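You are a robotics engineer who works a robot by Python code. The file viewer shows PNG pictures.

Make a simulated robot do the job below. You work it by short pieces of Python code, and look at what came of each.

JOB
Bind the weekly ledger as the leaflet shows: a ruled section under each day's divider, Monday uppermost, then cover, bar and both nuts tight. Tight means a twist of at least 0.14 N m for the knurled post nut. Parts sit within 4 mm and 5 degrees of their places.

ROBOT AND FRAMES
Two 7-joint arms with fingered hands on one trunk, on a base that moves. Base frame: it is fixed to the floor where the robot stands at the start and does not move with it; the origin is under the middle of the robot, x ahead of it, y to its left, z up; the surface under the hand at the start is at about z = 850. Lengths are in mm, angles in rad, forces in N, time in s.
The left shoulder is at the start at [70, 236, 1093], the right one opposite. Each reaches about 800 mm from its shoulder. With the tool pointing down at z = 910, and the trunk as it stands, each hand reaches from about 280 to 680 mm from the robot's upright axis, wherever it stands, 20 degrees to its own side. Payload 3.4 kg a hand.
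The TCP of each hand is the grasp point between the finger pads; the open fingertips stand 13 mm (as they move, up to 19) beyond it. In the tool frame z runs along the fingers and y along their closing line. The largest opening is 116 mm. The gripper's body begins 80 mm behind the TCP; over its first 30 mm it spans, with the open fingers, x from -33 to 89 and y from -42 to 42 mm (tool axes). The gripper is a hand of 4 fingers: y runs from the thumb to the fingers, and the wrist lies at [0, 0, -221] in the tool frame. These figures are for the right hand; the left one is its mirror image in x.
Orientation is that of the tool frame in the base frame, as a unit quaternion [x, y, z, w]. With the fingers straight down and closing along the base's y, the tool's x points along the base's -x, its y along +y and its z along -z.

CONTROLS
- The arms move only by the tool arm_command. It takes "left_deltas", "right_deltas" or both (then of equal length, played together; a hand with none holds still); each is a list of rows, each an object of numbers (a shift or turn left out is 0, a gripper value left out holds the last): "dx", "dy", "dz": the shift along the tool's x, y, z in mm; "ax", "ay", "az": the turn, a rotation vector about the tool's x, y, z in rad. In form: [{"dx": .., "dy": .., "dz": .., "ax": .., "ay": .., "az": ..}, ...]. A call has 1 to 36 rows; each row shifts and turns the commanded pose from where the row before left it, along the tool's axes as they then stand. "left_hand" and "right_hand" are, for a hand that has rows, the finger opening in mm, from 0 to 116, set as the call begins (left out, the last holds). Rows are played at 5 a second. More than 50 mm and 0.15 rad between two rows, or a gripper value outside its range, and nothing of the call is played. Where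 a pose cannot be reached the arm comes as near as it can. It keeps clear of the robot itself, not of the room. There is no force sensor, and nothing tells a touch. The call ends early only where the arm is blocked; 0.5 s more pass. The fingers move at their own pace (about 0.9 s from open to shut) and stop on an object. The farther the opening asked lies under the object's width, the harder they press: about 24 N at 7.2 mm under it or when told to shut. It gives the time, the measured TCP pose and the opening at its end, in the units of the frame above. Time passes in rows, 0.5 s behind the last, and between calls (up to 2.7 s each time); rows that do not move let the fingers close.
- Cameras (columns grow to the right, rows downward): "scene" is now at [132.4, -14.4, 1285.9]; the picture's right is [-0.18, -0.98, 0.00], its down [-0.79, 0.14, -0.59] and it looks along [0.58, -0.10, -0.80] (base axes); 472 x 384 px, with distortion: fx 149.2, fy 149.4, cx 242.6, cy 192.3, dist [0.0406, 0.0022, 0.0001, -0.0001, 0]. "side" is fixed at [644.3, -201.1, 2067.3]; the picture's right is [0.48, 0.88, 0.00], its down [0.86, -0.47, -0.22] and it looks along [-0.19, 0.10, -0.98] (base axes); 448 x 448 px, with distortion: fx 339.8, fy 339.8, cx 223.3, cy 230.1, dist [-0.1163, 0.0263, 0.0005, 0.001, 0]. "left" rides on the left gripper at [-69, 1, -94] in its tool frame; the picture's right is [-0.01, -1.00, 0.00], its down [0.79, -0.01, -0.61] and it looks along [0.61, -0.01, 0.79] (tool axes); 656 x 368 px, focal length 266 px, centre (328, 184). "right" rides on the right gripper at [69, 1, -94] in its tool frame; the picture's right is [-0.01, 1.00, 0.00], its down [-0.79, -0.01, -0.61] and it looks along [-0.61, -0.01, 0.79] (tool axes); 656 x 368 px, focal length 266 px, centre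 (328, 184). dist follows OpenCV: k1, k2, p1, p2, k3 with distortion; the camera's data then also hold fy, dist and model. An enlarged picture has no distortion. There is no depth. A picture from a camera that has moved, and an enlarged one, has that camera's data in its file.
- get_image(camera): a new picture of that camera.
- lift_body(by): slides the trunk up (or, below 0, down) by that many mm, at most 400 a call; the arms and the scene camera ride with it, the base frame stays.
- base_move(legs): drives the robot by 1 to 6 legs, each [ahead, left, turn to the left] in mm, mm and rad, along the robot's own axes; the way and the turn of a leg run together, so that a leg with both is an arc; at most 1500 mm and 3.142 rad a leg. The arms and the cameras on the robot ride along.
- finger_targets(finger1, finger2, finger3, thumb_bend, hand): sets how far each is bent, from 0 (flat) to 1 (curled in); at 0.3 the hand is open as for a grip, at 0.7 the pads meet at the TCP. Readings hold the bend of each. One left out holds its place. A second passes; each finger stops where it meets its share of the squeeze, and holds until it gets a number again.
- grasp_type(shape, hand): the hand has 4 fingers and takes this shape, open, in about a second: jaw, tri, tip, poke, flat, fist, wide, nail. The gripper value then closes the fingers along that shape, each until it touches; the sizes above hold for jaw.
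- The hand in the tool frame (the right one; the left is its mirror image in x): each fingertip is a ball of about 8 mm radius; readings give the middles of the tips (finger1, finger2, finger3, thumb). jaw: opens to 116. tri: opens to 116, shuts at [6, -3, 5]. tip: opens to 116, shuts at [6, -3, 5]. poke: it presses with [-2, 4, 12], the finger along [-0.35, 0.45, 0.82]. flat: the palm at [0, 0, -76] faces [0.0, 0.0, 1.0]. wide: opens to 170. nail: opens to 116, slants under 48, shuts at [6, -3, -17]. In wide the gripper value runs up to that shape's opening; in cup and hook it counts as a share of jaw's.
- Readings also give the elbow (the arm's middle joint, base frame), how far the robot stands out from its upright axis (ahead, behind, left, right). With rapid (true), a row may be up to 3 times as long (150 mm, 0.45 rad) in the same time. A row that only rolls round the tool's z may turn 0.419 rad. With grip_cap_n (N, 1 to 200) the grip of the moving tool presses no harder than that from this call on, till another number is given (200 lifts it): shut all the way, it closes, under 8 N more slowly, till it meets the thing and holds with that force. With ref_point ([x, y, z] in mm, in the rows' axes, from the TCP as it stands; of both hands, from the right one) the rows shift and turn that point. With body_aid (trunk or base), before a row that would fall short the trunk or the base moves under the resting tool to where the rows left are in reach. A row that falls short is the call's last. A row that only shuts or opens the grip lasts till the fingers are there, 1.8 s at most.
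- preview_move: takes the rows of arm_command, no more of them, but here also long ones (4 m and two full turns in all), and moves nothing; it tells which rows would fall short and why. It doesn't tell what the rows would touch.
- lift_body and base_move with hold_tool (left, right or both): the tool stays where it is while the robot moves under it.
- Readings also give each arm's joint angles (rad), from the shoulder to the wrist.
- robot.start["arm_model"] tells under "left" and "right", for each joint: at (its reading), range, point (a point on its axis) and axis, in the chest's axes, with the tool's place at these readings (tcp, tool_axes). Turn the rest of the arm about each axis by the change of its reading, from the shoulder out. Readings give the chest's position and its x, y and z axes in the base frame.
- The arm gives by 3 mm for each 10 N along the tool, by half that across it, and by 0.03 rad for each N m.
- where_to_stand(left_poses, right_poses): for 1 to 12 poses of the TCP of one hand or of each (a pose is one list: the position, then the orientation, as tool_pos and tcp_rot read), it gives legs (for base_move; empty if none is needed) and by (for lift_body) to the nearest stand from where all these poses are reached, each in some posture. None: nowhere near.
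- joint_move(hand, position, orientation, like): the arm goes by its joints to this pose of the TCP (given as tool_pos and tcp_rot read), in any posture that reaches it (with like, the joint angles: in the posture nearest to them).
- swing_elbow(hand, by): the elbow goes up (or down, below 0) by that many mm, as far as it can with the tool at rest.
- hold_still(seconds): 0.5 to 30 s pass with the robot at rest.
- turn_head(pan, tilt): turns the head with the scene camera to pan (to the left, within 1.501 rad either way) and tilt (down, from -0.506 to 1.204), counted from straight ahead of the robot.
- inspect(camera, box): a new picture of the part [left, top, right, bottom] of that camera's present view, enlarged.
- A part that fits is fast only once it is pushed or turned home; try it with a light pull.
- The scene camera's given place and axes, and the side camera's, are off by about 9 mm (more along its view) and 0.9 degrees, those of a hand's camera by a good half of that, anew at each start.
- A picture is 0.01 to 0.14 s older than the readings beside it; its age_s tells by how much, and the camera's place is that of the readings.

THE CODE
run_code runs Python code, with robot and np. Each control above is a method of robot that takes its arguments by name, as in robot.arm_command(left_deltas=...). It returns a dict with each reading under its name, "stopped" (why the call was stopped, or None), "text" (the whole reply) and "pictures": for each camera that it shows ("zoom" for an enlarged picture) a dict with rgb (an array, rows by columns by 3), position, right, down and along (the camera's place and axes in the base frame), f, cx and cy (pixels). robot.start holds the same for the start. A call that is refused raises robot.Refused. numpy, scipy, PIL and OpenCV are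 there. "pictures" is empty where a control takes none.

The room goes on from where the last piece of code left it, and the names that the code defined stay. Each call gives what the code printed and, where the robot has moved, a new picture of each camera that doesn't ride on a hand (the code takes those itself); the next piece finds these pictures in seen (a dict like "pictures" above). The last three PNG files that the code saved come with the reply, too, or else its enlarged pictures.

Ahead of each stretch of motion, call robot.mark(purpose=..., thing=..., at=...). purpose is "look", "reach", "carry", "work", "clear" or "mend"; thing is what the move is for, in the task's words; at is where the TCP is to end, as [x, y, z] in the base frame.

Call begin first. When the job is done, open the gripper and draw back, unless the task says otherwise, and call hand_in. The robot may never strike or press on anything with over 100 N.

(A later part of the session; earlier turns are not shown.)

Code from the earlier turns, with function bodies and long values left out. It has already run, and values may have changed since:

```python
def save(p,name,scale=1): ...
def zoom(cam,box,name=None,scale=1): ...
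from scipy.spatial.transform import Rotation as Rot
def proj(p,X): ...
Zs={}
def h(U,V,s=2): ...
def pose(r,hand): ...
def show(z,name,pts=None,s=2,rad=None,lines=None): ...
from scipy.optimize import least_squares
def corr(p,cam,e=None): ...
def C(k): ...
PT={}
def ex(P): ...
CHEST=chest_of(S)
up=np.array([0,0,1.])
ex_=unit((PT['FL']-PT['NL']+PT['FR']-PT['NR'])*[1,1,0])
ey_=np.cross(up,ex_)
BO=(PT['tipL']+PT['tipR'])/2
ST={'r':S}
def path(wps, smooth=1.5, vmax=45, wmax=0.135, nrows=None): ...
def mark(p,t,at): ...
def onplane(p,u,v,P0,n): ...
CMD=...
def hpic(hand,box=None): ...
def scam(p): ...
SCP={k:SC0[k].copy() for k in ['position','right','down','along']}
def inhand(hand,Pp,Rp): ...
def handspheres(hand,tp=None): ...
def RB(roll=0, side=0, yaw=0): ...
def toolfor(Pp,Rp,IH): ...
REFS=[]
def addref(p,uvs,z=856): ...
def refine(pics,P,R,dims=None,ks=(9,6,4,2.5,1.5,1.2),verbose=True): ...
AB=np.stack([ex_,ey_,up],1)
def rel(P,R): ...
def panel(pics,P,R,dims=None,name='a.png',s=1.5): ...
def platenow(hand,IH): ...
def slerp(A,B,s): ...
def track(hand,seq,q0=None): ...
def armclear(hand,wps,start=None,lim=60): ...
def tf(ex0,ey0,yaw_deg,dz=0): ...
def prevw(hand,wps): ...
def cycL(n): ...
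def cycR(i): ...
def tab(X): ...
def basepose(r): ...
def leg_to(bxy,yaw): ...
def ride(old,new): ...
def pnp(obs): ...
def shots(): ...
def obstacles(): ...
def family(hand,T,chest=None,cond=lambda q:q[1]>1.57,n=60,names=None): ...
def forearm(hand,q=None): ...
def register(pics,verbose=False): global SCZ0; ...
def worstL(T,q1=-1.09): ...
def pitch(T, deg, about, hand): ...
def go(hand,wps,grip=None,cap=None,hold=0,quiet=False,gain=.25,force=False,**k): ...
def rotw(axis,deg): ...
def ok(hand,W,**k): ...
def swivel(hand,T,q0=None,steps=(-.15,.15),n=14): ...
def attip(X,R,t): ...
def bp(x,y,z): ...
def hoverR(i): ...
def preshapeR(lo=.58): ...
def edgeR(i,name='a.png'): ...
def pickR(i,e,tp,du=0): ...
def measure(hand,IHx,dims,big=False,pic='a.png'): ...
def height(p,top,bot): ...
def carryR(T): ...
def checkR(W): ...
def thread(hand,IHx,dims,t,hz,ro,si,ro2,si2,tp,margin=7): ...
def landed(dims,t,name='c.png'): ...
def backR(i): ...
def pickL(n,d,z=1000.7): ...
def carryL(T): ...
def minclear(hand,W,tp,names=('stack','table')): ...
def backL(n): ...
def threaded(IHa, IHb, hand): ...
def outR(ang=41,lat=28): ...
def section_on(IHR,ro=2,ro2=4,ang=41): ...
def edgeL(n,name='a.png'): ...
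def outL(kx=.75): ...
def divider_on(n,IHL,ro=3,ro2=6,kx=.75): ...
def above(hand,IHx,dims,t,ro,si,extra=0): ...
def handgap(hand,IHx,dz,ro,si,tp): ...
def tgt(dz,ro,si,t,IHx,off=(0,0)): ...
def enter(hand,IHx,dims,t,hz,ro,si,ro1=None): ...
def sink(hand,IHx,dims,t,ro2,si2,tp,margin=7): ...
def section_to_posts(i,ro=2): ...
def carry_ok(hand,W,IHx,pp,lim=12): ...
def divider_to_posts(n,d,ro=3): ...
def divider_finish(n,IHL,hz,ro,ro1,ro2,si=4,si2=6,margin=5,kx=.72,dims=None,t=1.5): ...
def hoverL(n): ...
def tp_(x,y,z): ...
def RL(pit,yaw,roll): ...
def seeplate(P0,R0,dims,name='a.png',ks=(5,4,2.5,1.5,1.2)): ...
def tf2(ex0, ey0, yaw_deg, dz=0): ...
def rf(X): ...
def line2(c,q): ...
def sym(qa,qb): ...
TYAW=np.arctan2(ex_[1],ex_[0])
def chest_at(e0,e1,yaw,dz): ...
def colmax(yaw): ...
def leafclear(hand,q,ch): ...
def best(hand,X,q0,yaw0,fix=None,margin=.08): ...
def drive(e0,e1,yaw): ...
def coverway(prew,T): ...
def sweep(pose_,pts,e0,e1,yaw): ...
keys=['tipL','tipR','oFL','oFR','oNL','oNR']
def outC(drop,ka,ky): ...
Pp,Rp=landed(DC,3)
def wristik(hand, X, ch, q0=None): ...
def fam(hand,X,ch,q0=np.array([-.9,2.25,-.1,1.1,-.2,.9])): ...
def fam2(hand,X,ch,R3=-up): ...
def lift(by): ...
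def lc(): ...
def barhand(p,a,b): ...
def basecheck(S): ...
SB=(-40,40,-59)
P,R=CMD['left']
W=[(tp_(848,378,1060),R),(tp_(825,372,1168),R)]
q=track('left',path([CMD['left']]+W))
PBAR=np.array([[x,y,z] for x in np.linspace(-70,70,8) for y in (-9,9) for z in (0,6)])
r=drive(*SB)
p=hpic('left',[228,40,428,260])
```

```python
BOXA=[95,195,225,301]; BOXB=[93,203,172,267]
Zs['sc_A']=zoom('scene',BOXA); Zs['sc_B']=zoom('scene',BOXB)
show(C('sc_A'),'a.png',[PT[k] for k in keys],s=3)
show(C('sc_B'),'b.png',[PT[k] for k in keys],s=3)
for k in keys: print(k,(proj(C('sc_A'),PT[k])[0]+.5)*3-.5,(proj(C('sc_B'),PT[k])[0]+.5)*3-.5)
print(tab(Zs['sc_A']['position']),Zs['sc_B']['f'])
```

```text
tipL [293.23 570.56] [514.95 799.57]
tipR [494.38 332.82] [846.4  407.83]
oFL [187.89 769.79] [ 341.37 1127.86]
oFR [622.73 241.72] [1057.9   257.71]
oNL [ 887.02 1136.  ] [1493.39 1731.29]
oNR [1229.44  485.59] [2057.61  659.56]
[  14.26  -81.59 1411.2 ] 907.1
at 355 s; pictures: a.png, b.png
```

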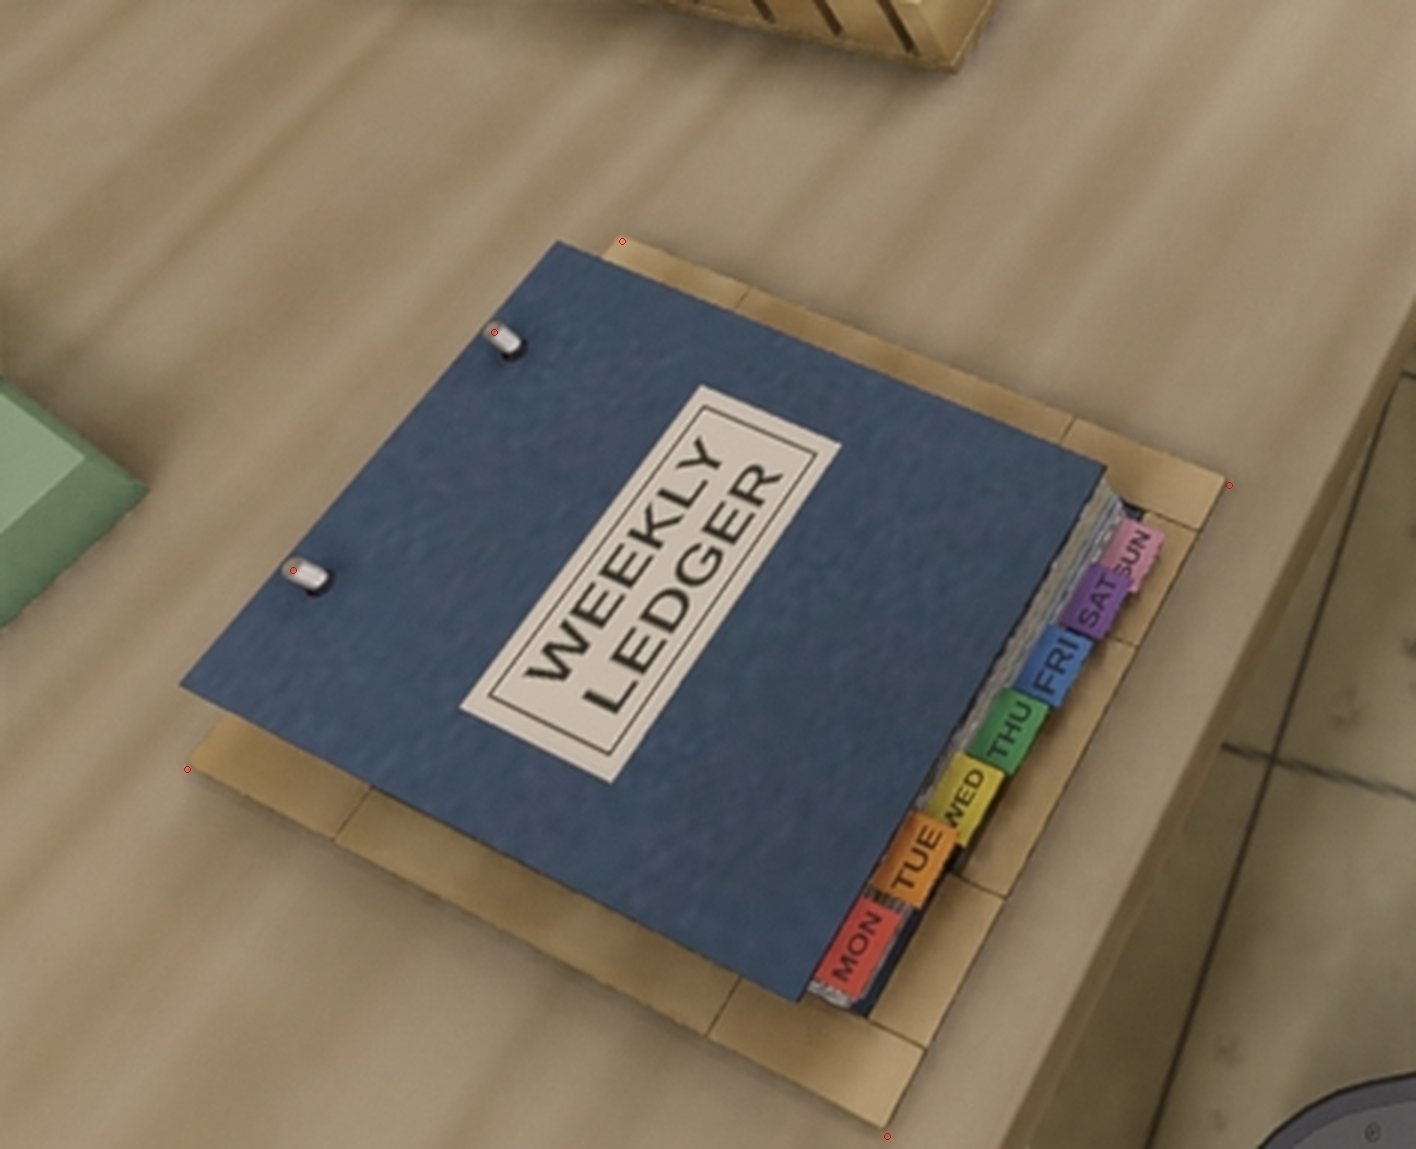

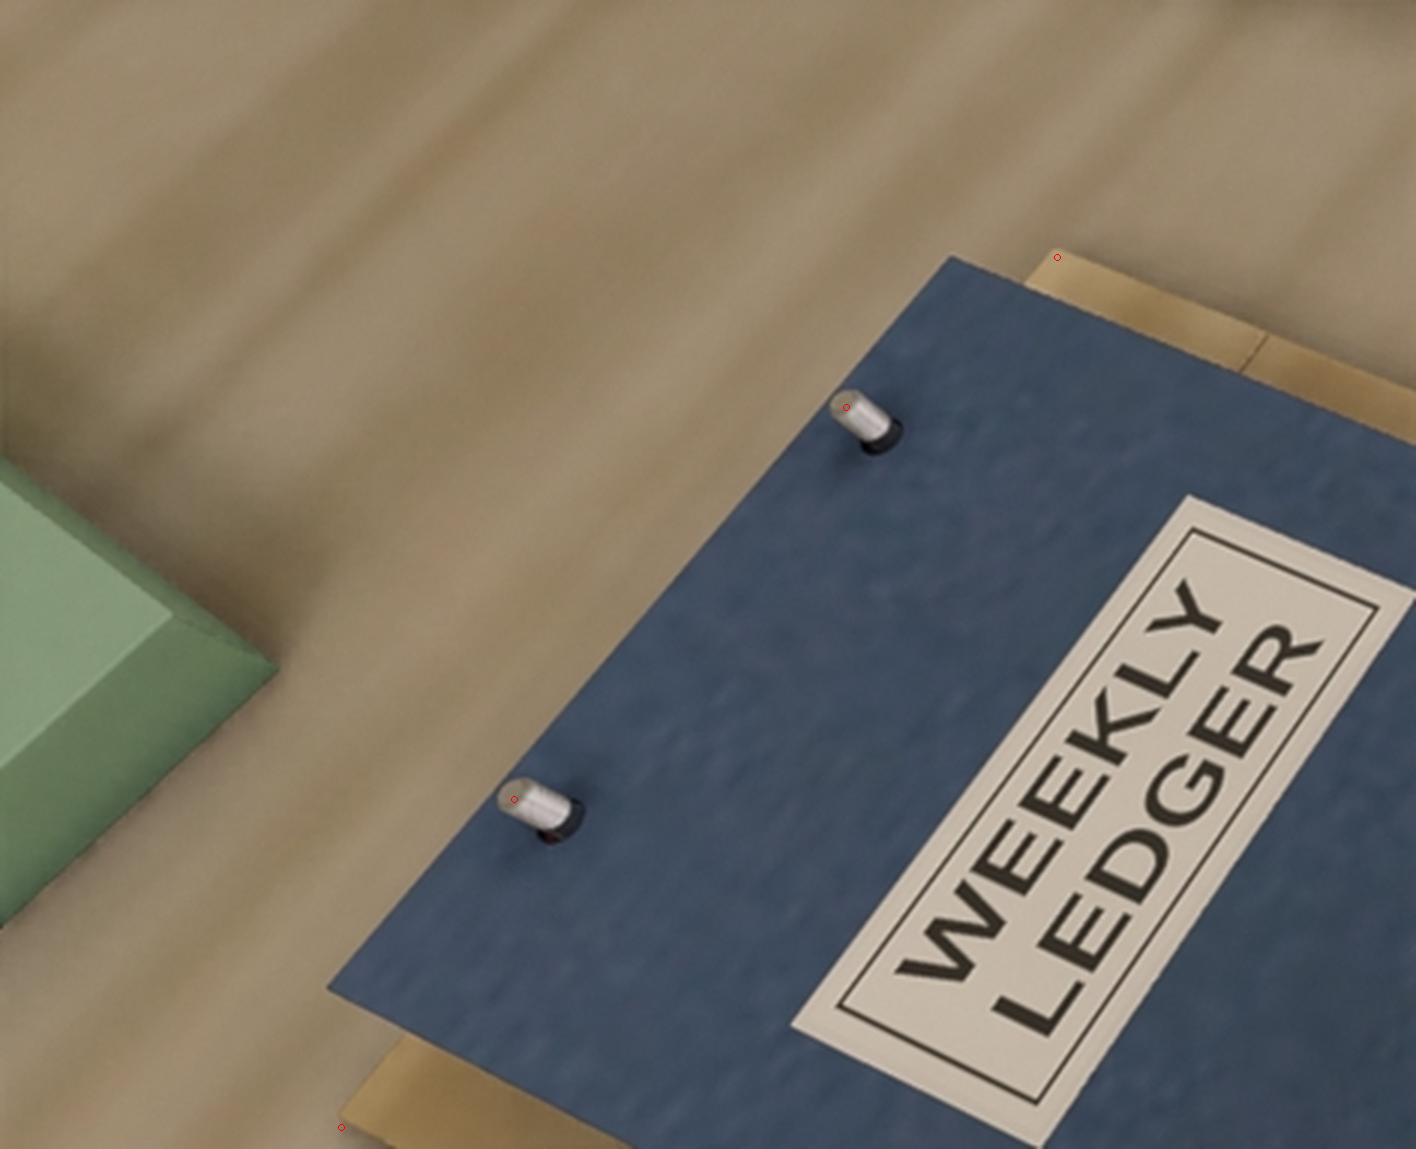

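```python
COV=(Pp.copy(),Rp.copy()); print(tab(Pp))
def covpt(x,y): return COV[0]+COV[1]@np.array([x,y,0])
PT['cFL']=covpt(16.2,77.25);PT['cFR']=covpt(16.2,-77.25);PT['cNL']=covpt(-200.5,77.25);PT['cNR']=covpt(-200.5,-77.25)
obs=[(C('sc_B'),PT['tipL'],h(513,795.5,3),.3),(C('sc_B'),PT['tipR'],h(843.5,404,3),.3),
     (C('sc_B'),PT['cFL'],h(327,988,3),.6),(C('sc_B'),PT['cFR'],h(951,255,3),.6),
     (C('sc_A'),PT['cNL'],h(796,1001,3),.5),(C('sc_A'),PT['cNR'],h(1105,465,3),.5)]
SC0=pnp(obs)
for k in SCP: SCP[k]=SC0[k]
SCZ0=Zs['sc_B']['position'][2]
REFS.clear(); pA=scam(Zs['sc_A']); pB=scam(Zs['sc_B'])
addref(pA,[h(*x,3) for x in [(700,385),(842,444),(460,706),(611,783),(796,1001),(1105,465),(180,684),(558,240),(545,670),(600,700),(710,450),(765,480)]],z=903.8)
addref(pA,[h(*x,3) for x in [(1226,478),(884,1129),(924,1050),(1003,897),(709,1035),(334,838),(147,489),(957,69),(905,45)]],z=854)
addref(pB,[h(*x,3) for x in [(327,988),(951,255),(1188,495),(791,1025),(920,980),(1190,610)]],z=903.8)
addref(pB,[h(*x,3) for x in [(277,668),(340,1115),(1055,248)]],z=854)
p=hpic('left',[228,40,428,260]); a,b=barhand(p,h(646.5,169.5,2),h(667,637,2)); print(a,b)
xb=(b-a)/np.linalg.norm(b-a); zb_=np.array([0,0,-1.]); yb=-xb   # bar frame in the tool: y along the bar to the left, z up
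IHB=((a+b)/2,np.stack([np.cross(yb,zb_),yb,zb_],1)); print(IHB)
T=toolfor(BO+[0,0,22],RB(),IHB); print(tab(T[0]),T[1].T@ex_)
P,R=CMD['left']
W=[(tp_(480,-95,1030),slerp(R,T[1],.8)),(T[0]+[0,0,25],T[1]),(*T,.5)]
print(ok('left',W)); print(np.array(track('left',path([CMD['left']]+W)))[::2])
```

```text
[ 420.61 -126.36  904.31]
[ 3.29 -0.19 -2.1  -2.71 -0.9   2.89] [[ 0.55 -0.65]
 [-0.17 -0.13]
 [-1.1   1.21]
 [-0.96  1.07]
 [ 0.22  0.74]
 [ 0.33  0.22]]
[-38.79   5.6    0.6 ] [41.35  2.31  0.6 ]
(array([1.28, 3.95, 0.6 ]), array([[-0.04, -1.  ,  0.  ],
       [-1.  ,  0.04,  0.  ],
       [-0.  , -0.  , -1.  ]]))
[ 425.37 -126.36  941.05] [-0.04 -1.   -0.  ]
every row is in reach
[[-0.12  2.34 -0.39  1.22 -0.67  1.45  0.21]
 [-0.03  2.44 -0.44  1.6  -0.65  1.24  0.47]
 [-0.07  2.52 -0.39  1.88 -0.64  1.03  0.73]
 [-0.18  2.57 -0.25  2.07 -0.69  0.85  1.04]
 [-0.4   2.57 -0.08  2.16 -0.86  0.67  1.4 ]
 [-0.51  2.57 -0.04  2.15 -0.94  0.6   1.5 ]]
at 355 s; pictures: scene, side, 950_zoom.png
```

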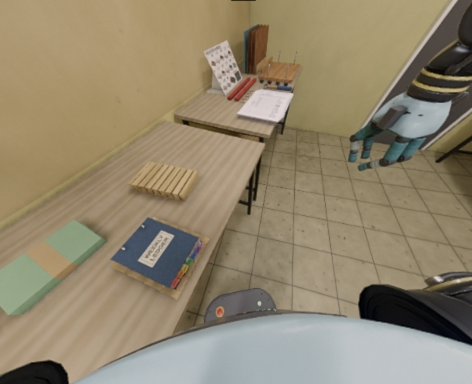

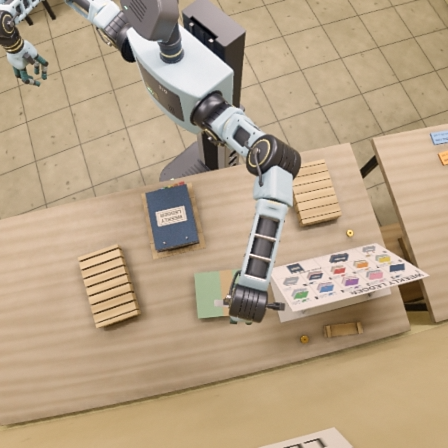

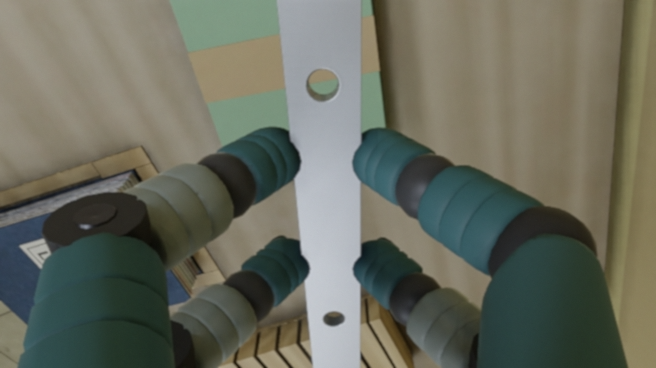

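```python
T=toolfor(BO+[0,0,14],RB(),IHB)
W=[(tp_(480,-95,1030),slerp(R,T[1],.8)),(T[0]+[0,0,25],T[1]),(*T,.5)]
mark('carry','bar',T[0]-[0,0,18]); go('left',W,gain=0)
sB=register([zoom('scene',BOXB),zoom('scene',BOXA)],verbose=True)[0]
Pb,Rb_=platenow('left',IHB)
show(sB,'a.png',[BO+40*ey_,BO-40*ey_,Pb+40*Rb_[:,1],Pb-40*Rb_[:,1]],s=3,rad=1)
p=hpic('left',[228,40,428,260]); show(p,'b.png',[BO+40*ey_,BO-40*ey_],s=2,rad=1); Zs['l_bar5']=p
sd=corr(zoom('side',[140,205,215,280]),'side'); show(sd,'c.png',[BO+40*ey_,BO-40*ey_],s=2,rad=1)
```

```text
left t=358.8 P=[ 377.2 -238.7  932.9] open=12.1 q=[-0.54  2.3   0.08  2.15 -1.25  0.8   1.68] elbow=[ 444.7  -19.9 1361.4] chest=[ -29.1   45.8 1218.2] err=[ 2.05 -1.71 -0.15] [ 0.  -0.  -0.9] mrad
reg 45 [ 1.31 -1.29  0.   -1.04 -0.28  0.03] med res px 0.09279712904177018
at 359 s; pictures: scene, side, a.png, b.png, c.png
```

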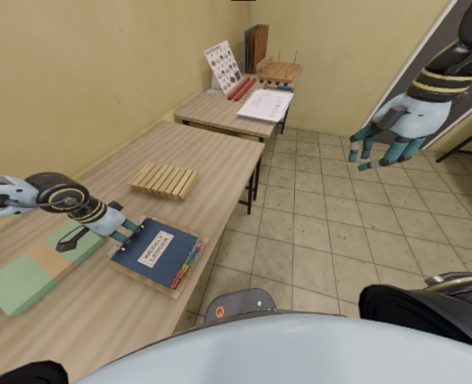

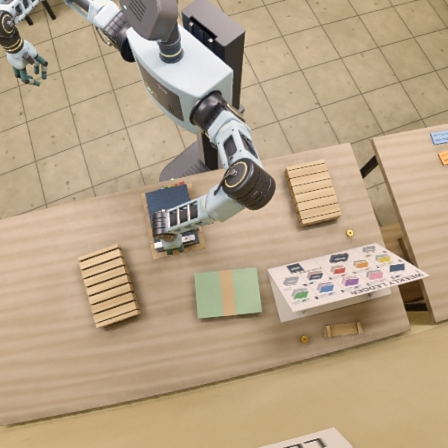

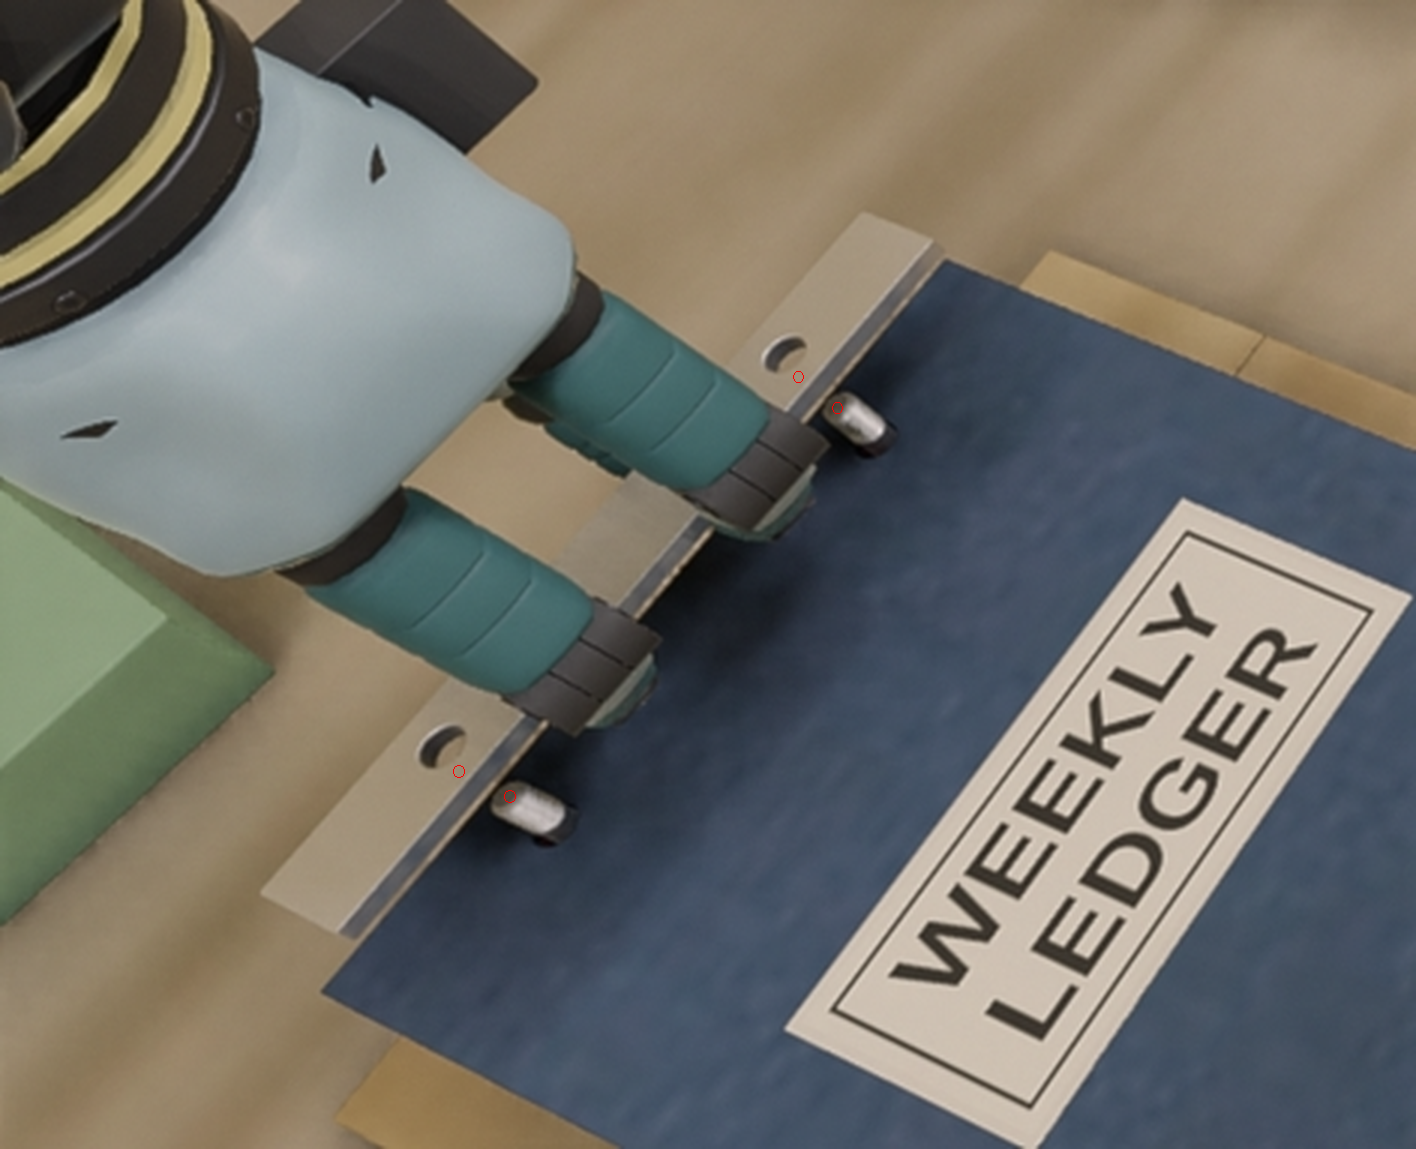

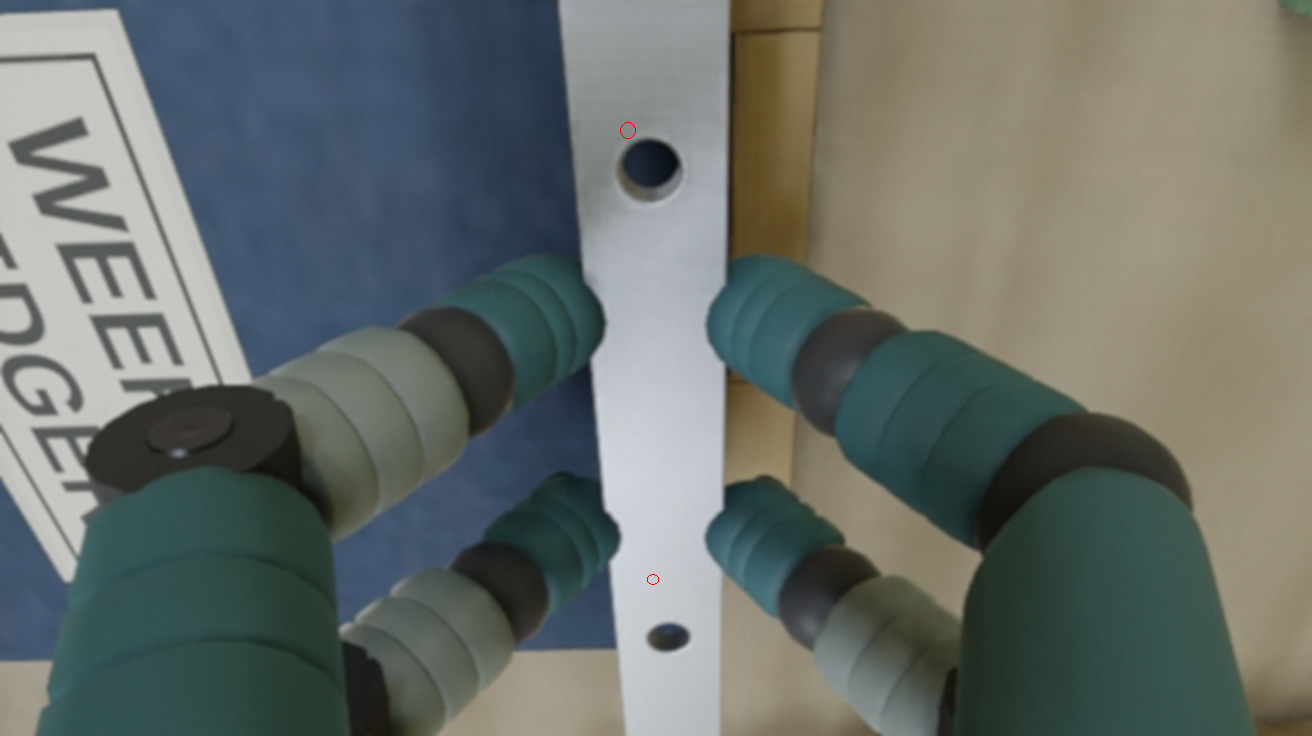

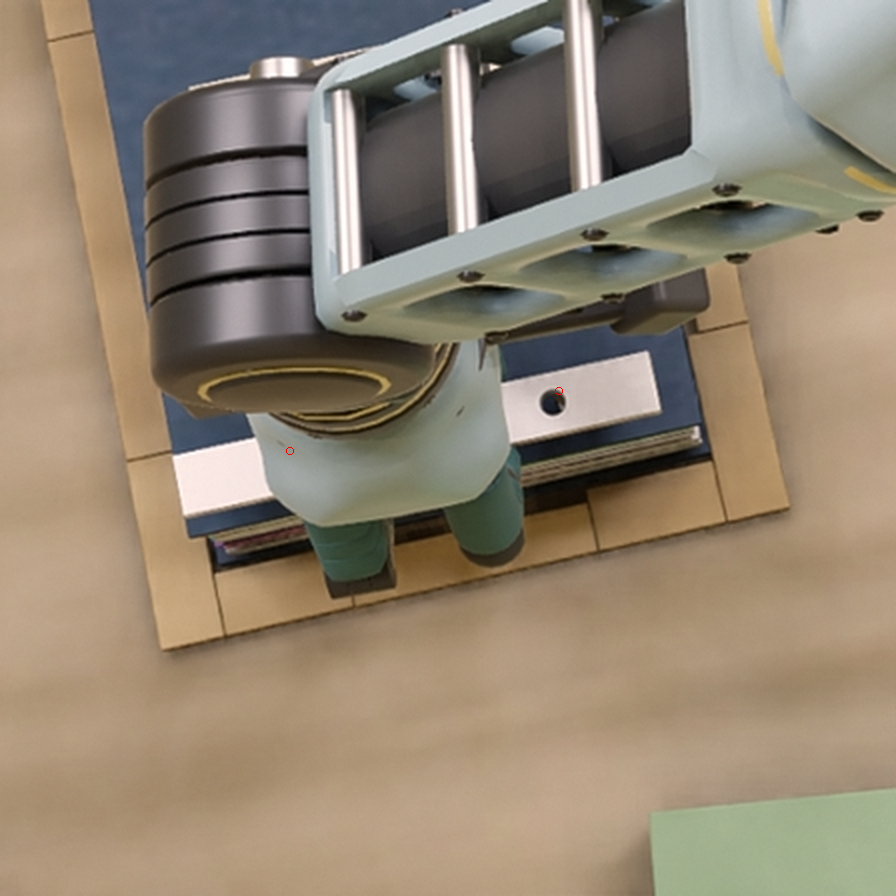

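```python
def fitbar(obs,P,R):
    def f(x):
        Rn=R@Rot.from_rotvec(x[3:6]/100).as_matrix()
        return np.concatenate([(proj(p,P+x[:3]+Rn@(np.array([m[0]*(1+x[6]/18) ,m[1]*((1+x[7]/140) if abs(m[1])>50 else 1),0])))[0]-np.array(uv))/sg for p,m,uv,sg in obs]+[x[3:5]/1.,x[6:]/1.])
    s=least_squares(f,np.zeros(8)); print('res',np.round(s.fun[:-4],1),'dims',s.x[6:]); return P+s.x[:3],R@Rot.from_rotvec(s.x[3:6]/100).as_matrix()
obs=[(sB,(0,40.09),h(441,746.5,3),.4),(sB,(0,-40.09),h(783.5,354.5,3),.4),(sB,(9,70),h(261,891,3),.7),(sB,(-9,70),h(338,931,3),.7),(sB,(9,-70),h(865,212,3),.7),(sB,(-9,-70),h(932,238,3),.7),
     (sd,(0,40.09),h(553,402,2),.4),(sd,(-9,70),h(646,351,2),.6),(sd,(9,70),h(661,414,2),.6),(sd,(-9,-70),h(173,456,2),.6),(sd,(9,-70),h(185,516,2),.6)]
Pb,Rb_=fitbar(obs,*platenow('left',IHB)); rel(Pb,Rb_)
DB={'L':18.,'W':140.,'e':9.,'hr':3.9,'sp':40.09}
P2,R2=refine([sB,sd],Pb,Rb_,DB,ks=(1.2,1.)); rel(P2,R2)
IHB2=inhand('left',Pb,Rb_); print(IHB2)
panel([sB,sd],P2,R2,DB,name='a.png',s=1.6)
# lower edge of the bar's near side gives its thickness
for t in (4,5,6): print(t,(proj(sB,Pb+Rb_@np.array([-9,70,-t]))[0]+.5)*3-.5,(proj(sB,Pb+Rb_@np.array([-9,-70,-t]))[0]+.5)*3-.5)
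```

```text
res [ 0.4  1.  -0.5  2.  -1.1  0.5 -0.4  0.6 -2.6  0.8 -0.4  2.3 -2.3  2.2 -0.3  0.6 -2.3 -1.9 -1.7 -0.4 -2.5  0.1] dims [ 0.13 -0.28]
holes vs post tips: R [ 5.91 -2.12 13.92] L [ 6.36 -2.12 13.92] yaw,roll,side [-0.32  0.43  0.  ]
fit n=213 med=0.41 inl=0.86
holes vs post tips: R [ 5.71 -2.   14.09] L [ 6.06 -2.   14.05] yaw,roll,side [-0.25  1.44 -0.03]
(array([ 3.15, -2.26,  0.68]), array([[-0.04, -1.  , -0.  ],
       [-1.  ,  0.04, -0.01],
       [ 0.01, -0.  , -1.  ]]))
4 [352.46 939.49] [941.83 251.84]
5 [356.48 941.09] [944.4  254.23]
6 [360.48 942.69] [946.96 256.6 ]
at 359 s; pictures: a.png
```

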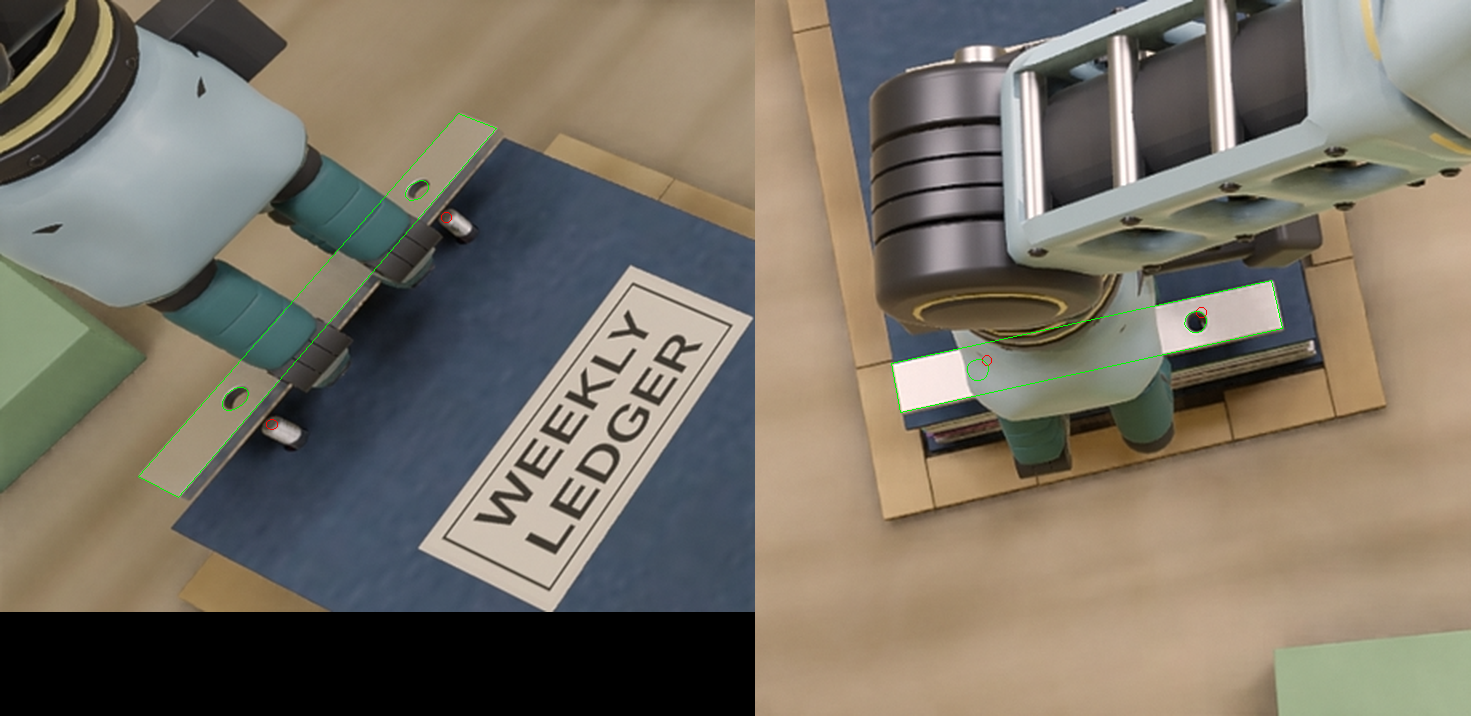

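```python
def measbar(IHx,ks=(2.5,1.5,1.2,1.)):
    sB=register([zoom('scene',BOXB),zoom('scene',BOXA)])[0]; sd=corr(zoom('side',[140,205,215,280]),'side')
    P2,R2=refine([sB,sd],*platenow('left',IHx),DB,ks=ks); rel(P2,R2); panel([sB,sd],P2,R2,DB,name='a.png',s=1.6)
    return inhand('left',P2,R2)
e=Rot.from_matrix(AB.T@R2).as_euler('ZYX',degrees=True)
IHB2=inhand('left',(P2+Pb)/2,RB(0,0,e[0]))
T=toolfor(BO+[0,0,7.5],RB(),IHB2); go('left',[(*T,.2)],gain=0,smooth=1)
IHB3=measbar(IHB2)
p=hpic('left',[278,60,378,130]); save(p,'b.png',1.5)
```

```text
left t=359.9 P=[ 370.3 -235.4  925.9] open=12.1 q=[-0.56  2.31  0.08  2.17 -1.28  0.77  1.72] elbow=[ 440.6  -27.9 1358. ] chest=[ -29.2   45.8 1218.2] err=[ 0.39 -2.02 -0.66] [ 1.18 -1.62 -6.9 ] mrad
fit n=215 med=0.33 inl=0.85
holes vs post tips: R [-1.86 -0.38  6.83] L [-1.46 -0.38  6.68] yaw,roll,side [-0.29  2.36 -0.11]
at 360 s; pictures: scene, side, a.png, b.png
```

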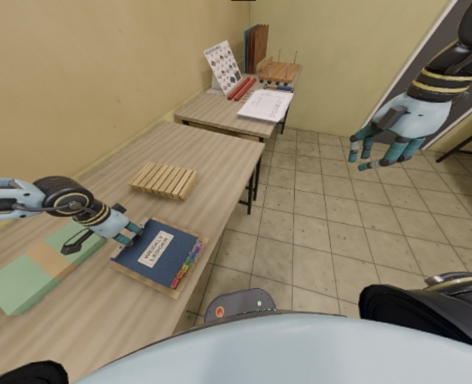

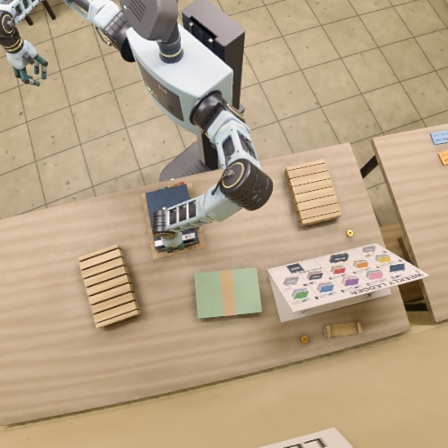

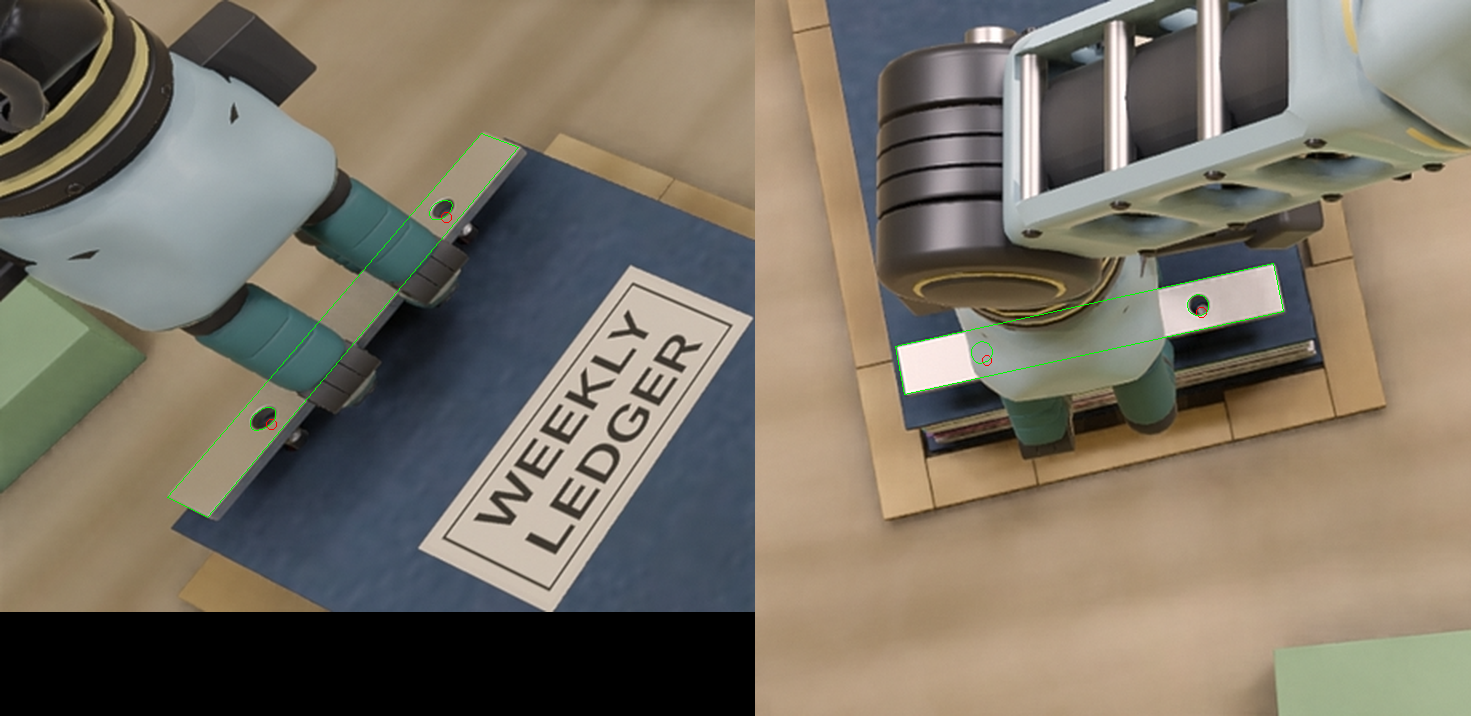

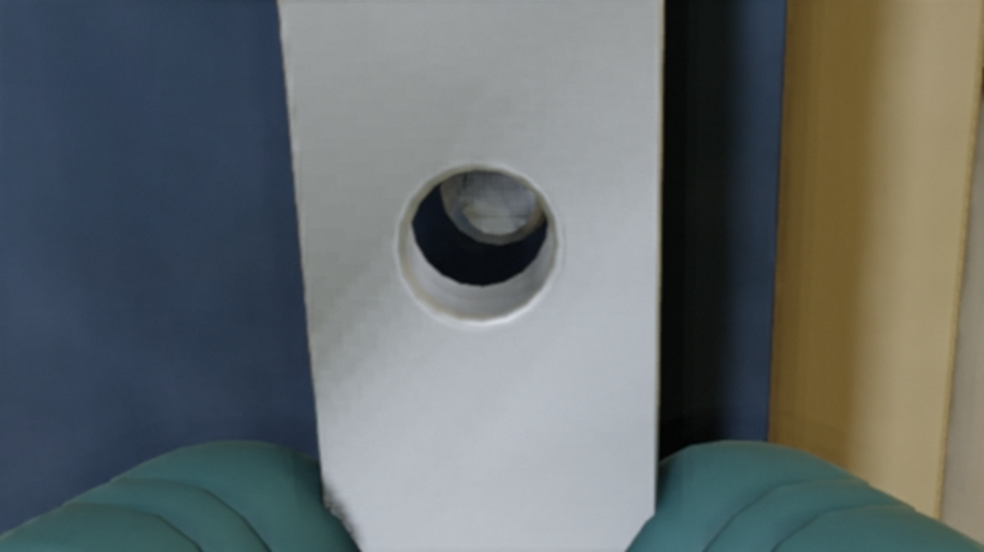

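```python
P,R=CMD['left']; Q=rotw(up,.29); P1=BO+Q@(P-BO)+1.4*ex_+.8*ey_
go('left',[(P1-[0,0,.3],Q@R,.04),(P1-[0,0,3.5],Q@R,.1)],gain=0,smooth=1)
IHB4=measbar(IHB3)
p=hpic('left',[278,60,378,130]); save(p,'b.png',1.5)
```

```text
left t=361.0 P=[ 371.1 -234.7  922.8] open=12.1 q=[-0.57  2.31  0.08  2.16 -1.28  0.76  1.72] elbow=[ 443.8  -30.4 1361.4] chest=[ -29.5   45.9 1218.2] err=[-0.36 -1.71 -0.26] [ 3.98 -2.04 -3.14] mrad
fit n=217 med=0.29 inl=0.87
holes vs post tips: R [-0.03  0.34  4.61] L [0.23 0.34 4.1 ] yaw,roll,side [-0.2   2.36 -0.36]
at 361 s; pictures: scene, side, a.png, b.png
```

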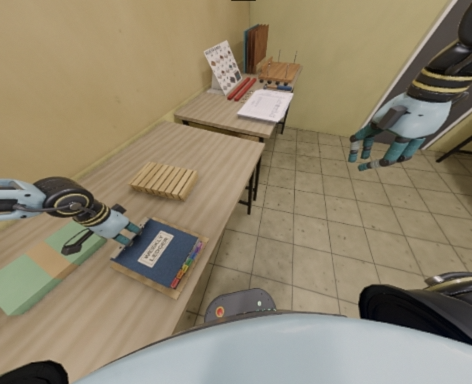

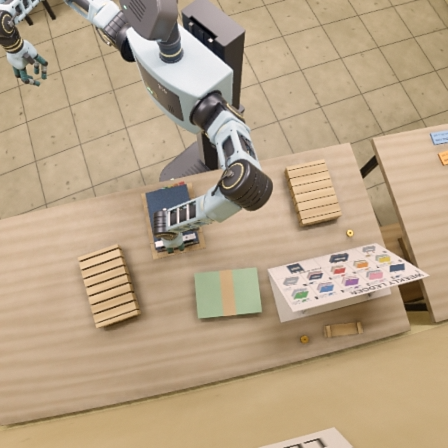

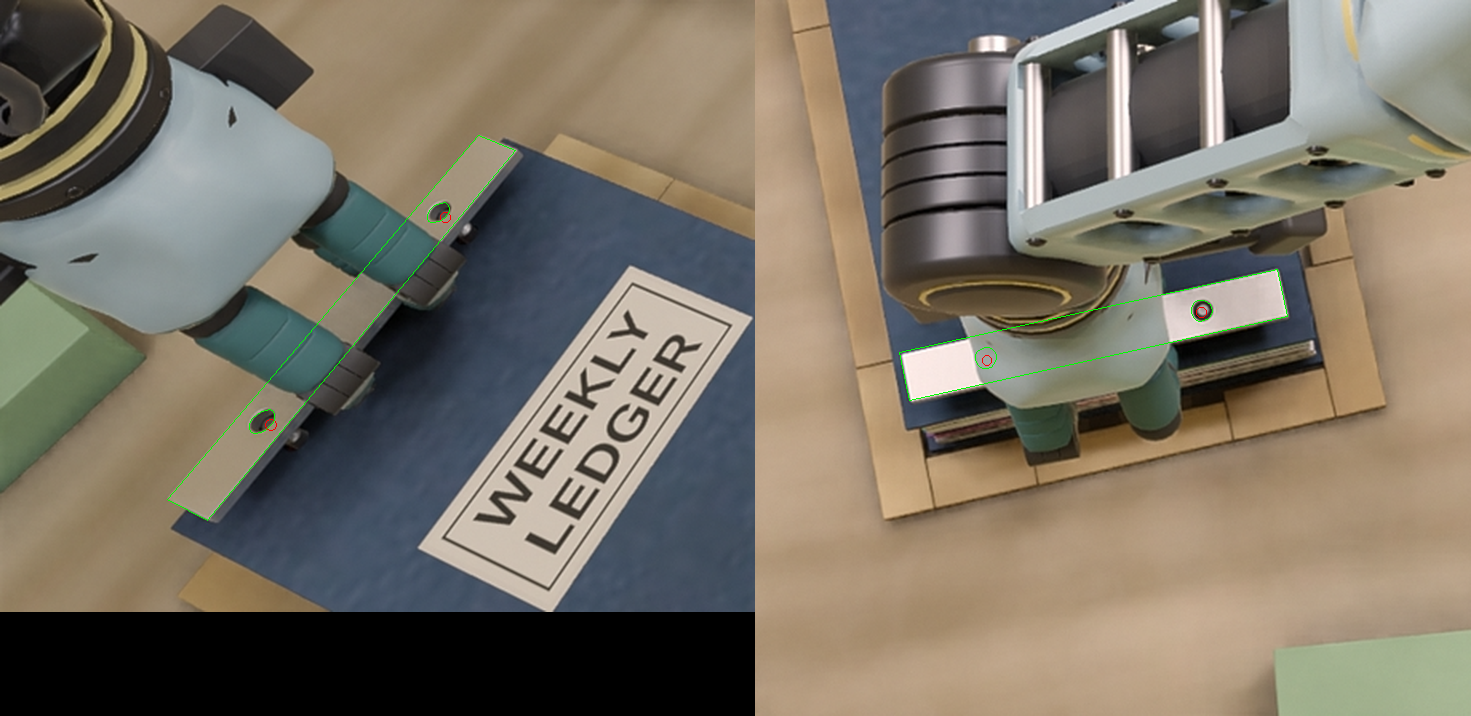

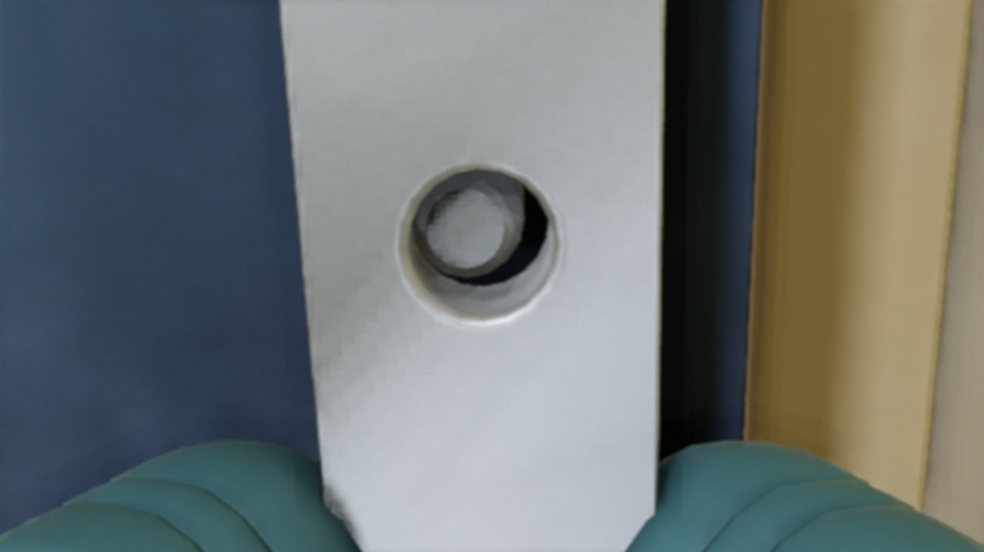

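```python
P,R=CMD['left']; Q=rotw(up,.12); P1=BO+Q@(P-BO)-.4*ex_-.1*ey_-[0,0,5.2]
go('left',[(P1,Q@R,.1)],gain=0,smooth=1)
IHB5=measbar(IHB4)
p=hpic('left',[228,40,428,260]); save(p,'b.png',2)
```

```text
left t=362.1 P=[ 371.9 -234.5  919.2] open=12.2 q=[-0.59  2.32  0.08  2.15 -1.29  0.75  1.73] elbow=[ 443.9  -30.9 1361.5] chest=[ -29.3   45.8 1218.2] err=[ 0.86 -1.52  1.34] [ 2.37 -3.22 -5.24] mrad
fit n=215 med=0.36 inl=0.79
holes vs post tips: R [ 0.14  0.75 -1.72] L [-0.45  0.75 -1.43] yaw,roll,side [ 0.42 -0.21  0.2 ]
at 362 s; pictures: scene, side, a.png, b.png
```

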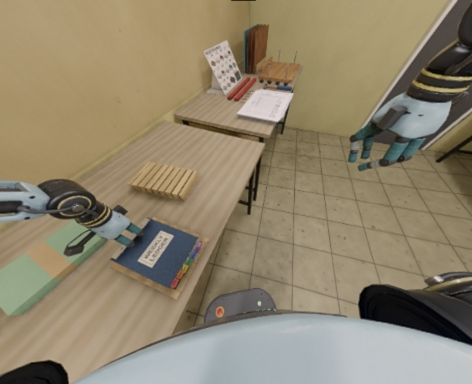

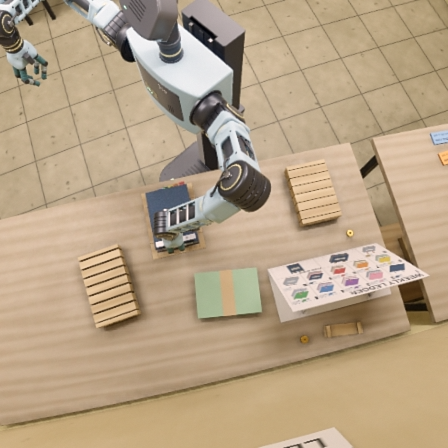

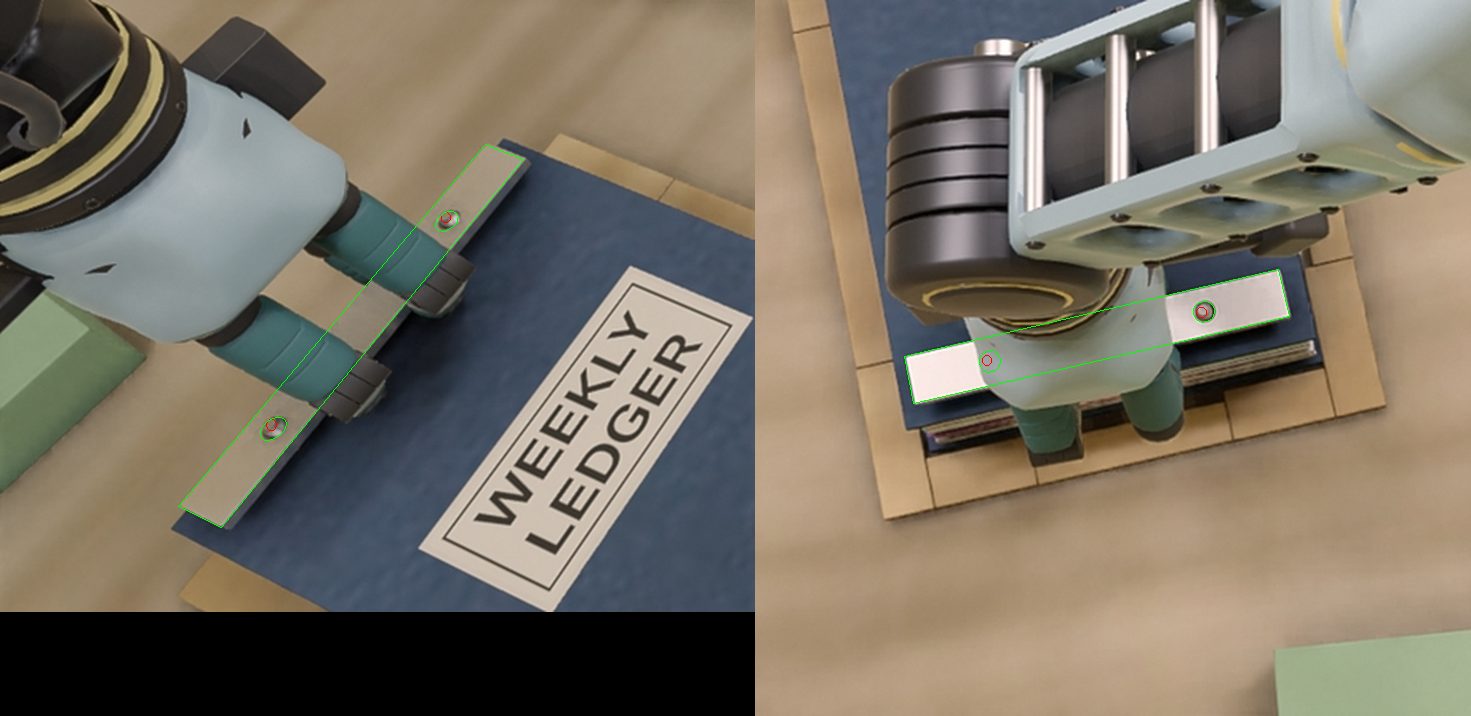

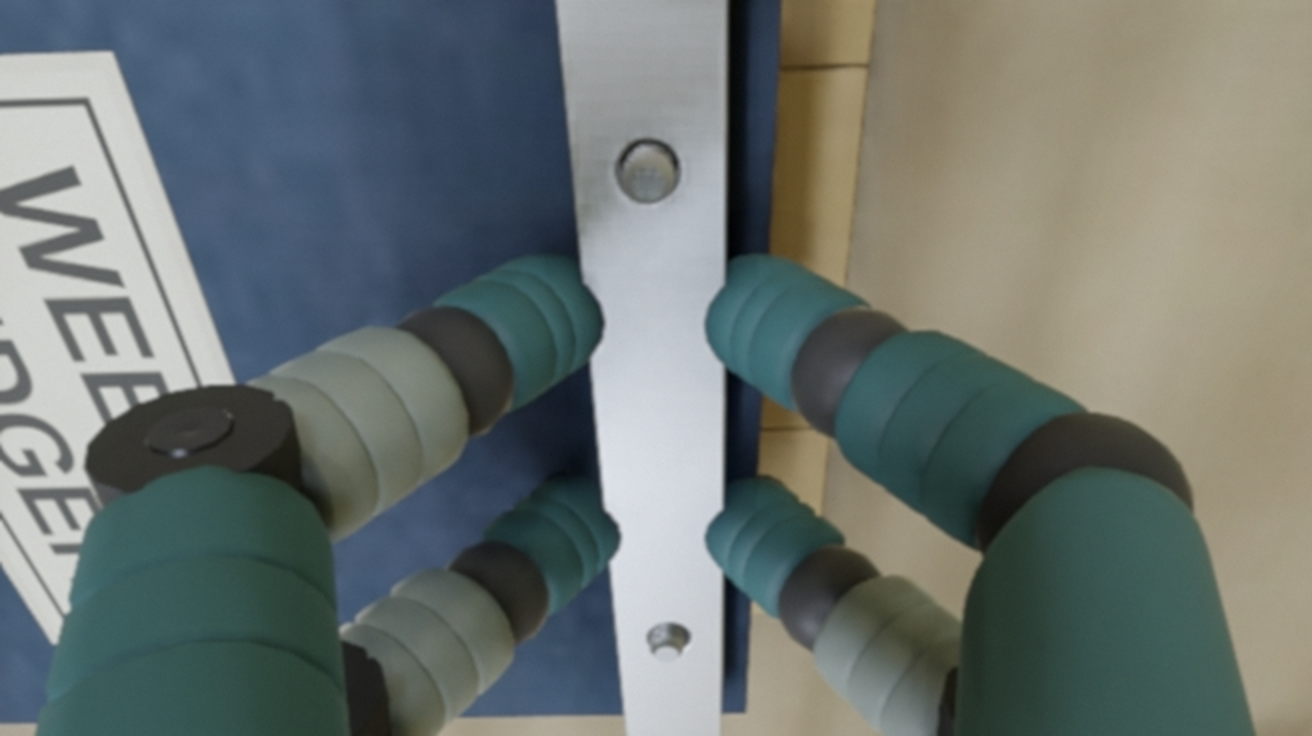

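```python
P,R=CMD['left']
W=[(P+[0,0,1.5],R,.03),(P+[0,0,40],R,.6),(tp_(425,-100,1000),R)]
mark('clear','bar',W[-1][0]); go('left',W,grip=30,smooth=1)
sB=register([zoom('scene',BOXB),zoom('scene',BOXA)])[0]; sd=corr(zoom('side',[140,205,215,280]),'side')
P2,R2=refine([sB,sd],np.r_[BO[:2],909],RB(),DB,ks=(2.5,1.5,1.2,1.)); rel(P2,R2); panel([sB,sd],P2,R2,DB,name='a.png',s=1.6)
p=hpic('left',[228,0,428,200]); save(p,'b.png',2); Zs['l_post0']=p
```

```text
left t=364.5 P=[ 382.1 -213.9  998.3] open=29.9 q=[-0.17  2.23 -0.07  2.25 -1.16  0.99  1.59] elbow=[ 438.3   43.2 1378.1] chest=[ -29.2   45.8 1217.8] err=[ 0.15 -2.38 -1.7 ] [ 1.18 -1.61 -5.24] mrad
fit n=221 med=0.22 inl=0.83
holes vs post tips: R [-0.53  0.65 -8.5 ] L [-1.    0.65 -8.5 ] yaw,roll,side [ 0.34 -1.23  0.  ]
at 364 s; pictures: scene, side, a.png, b.png
```

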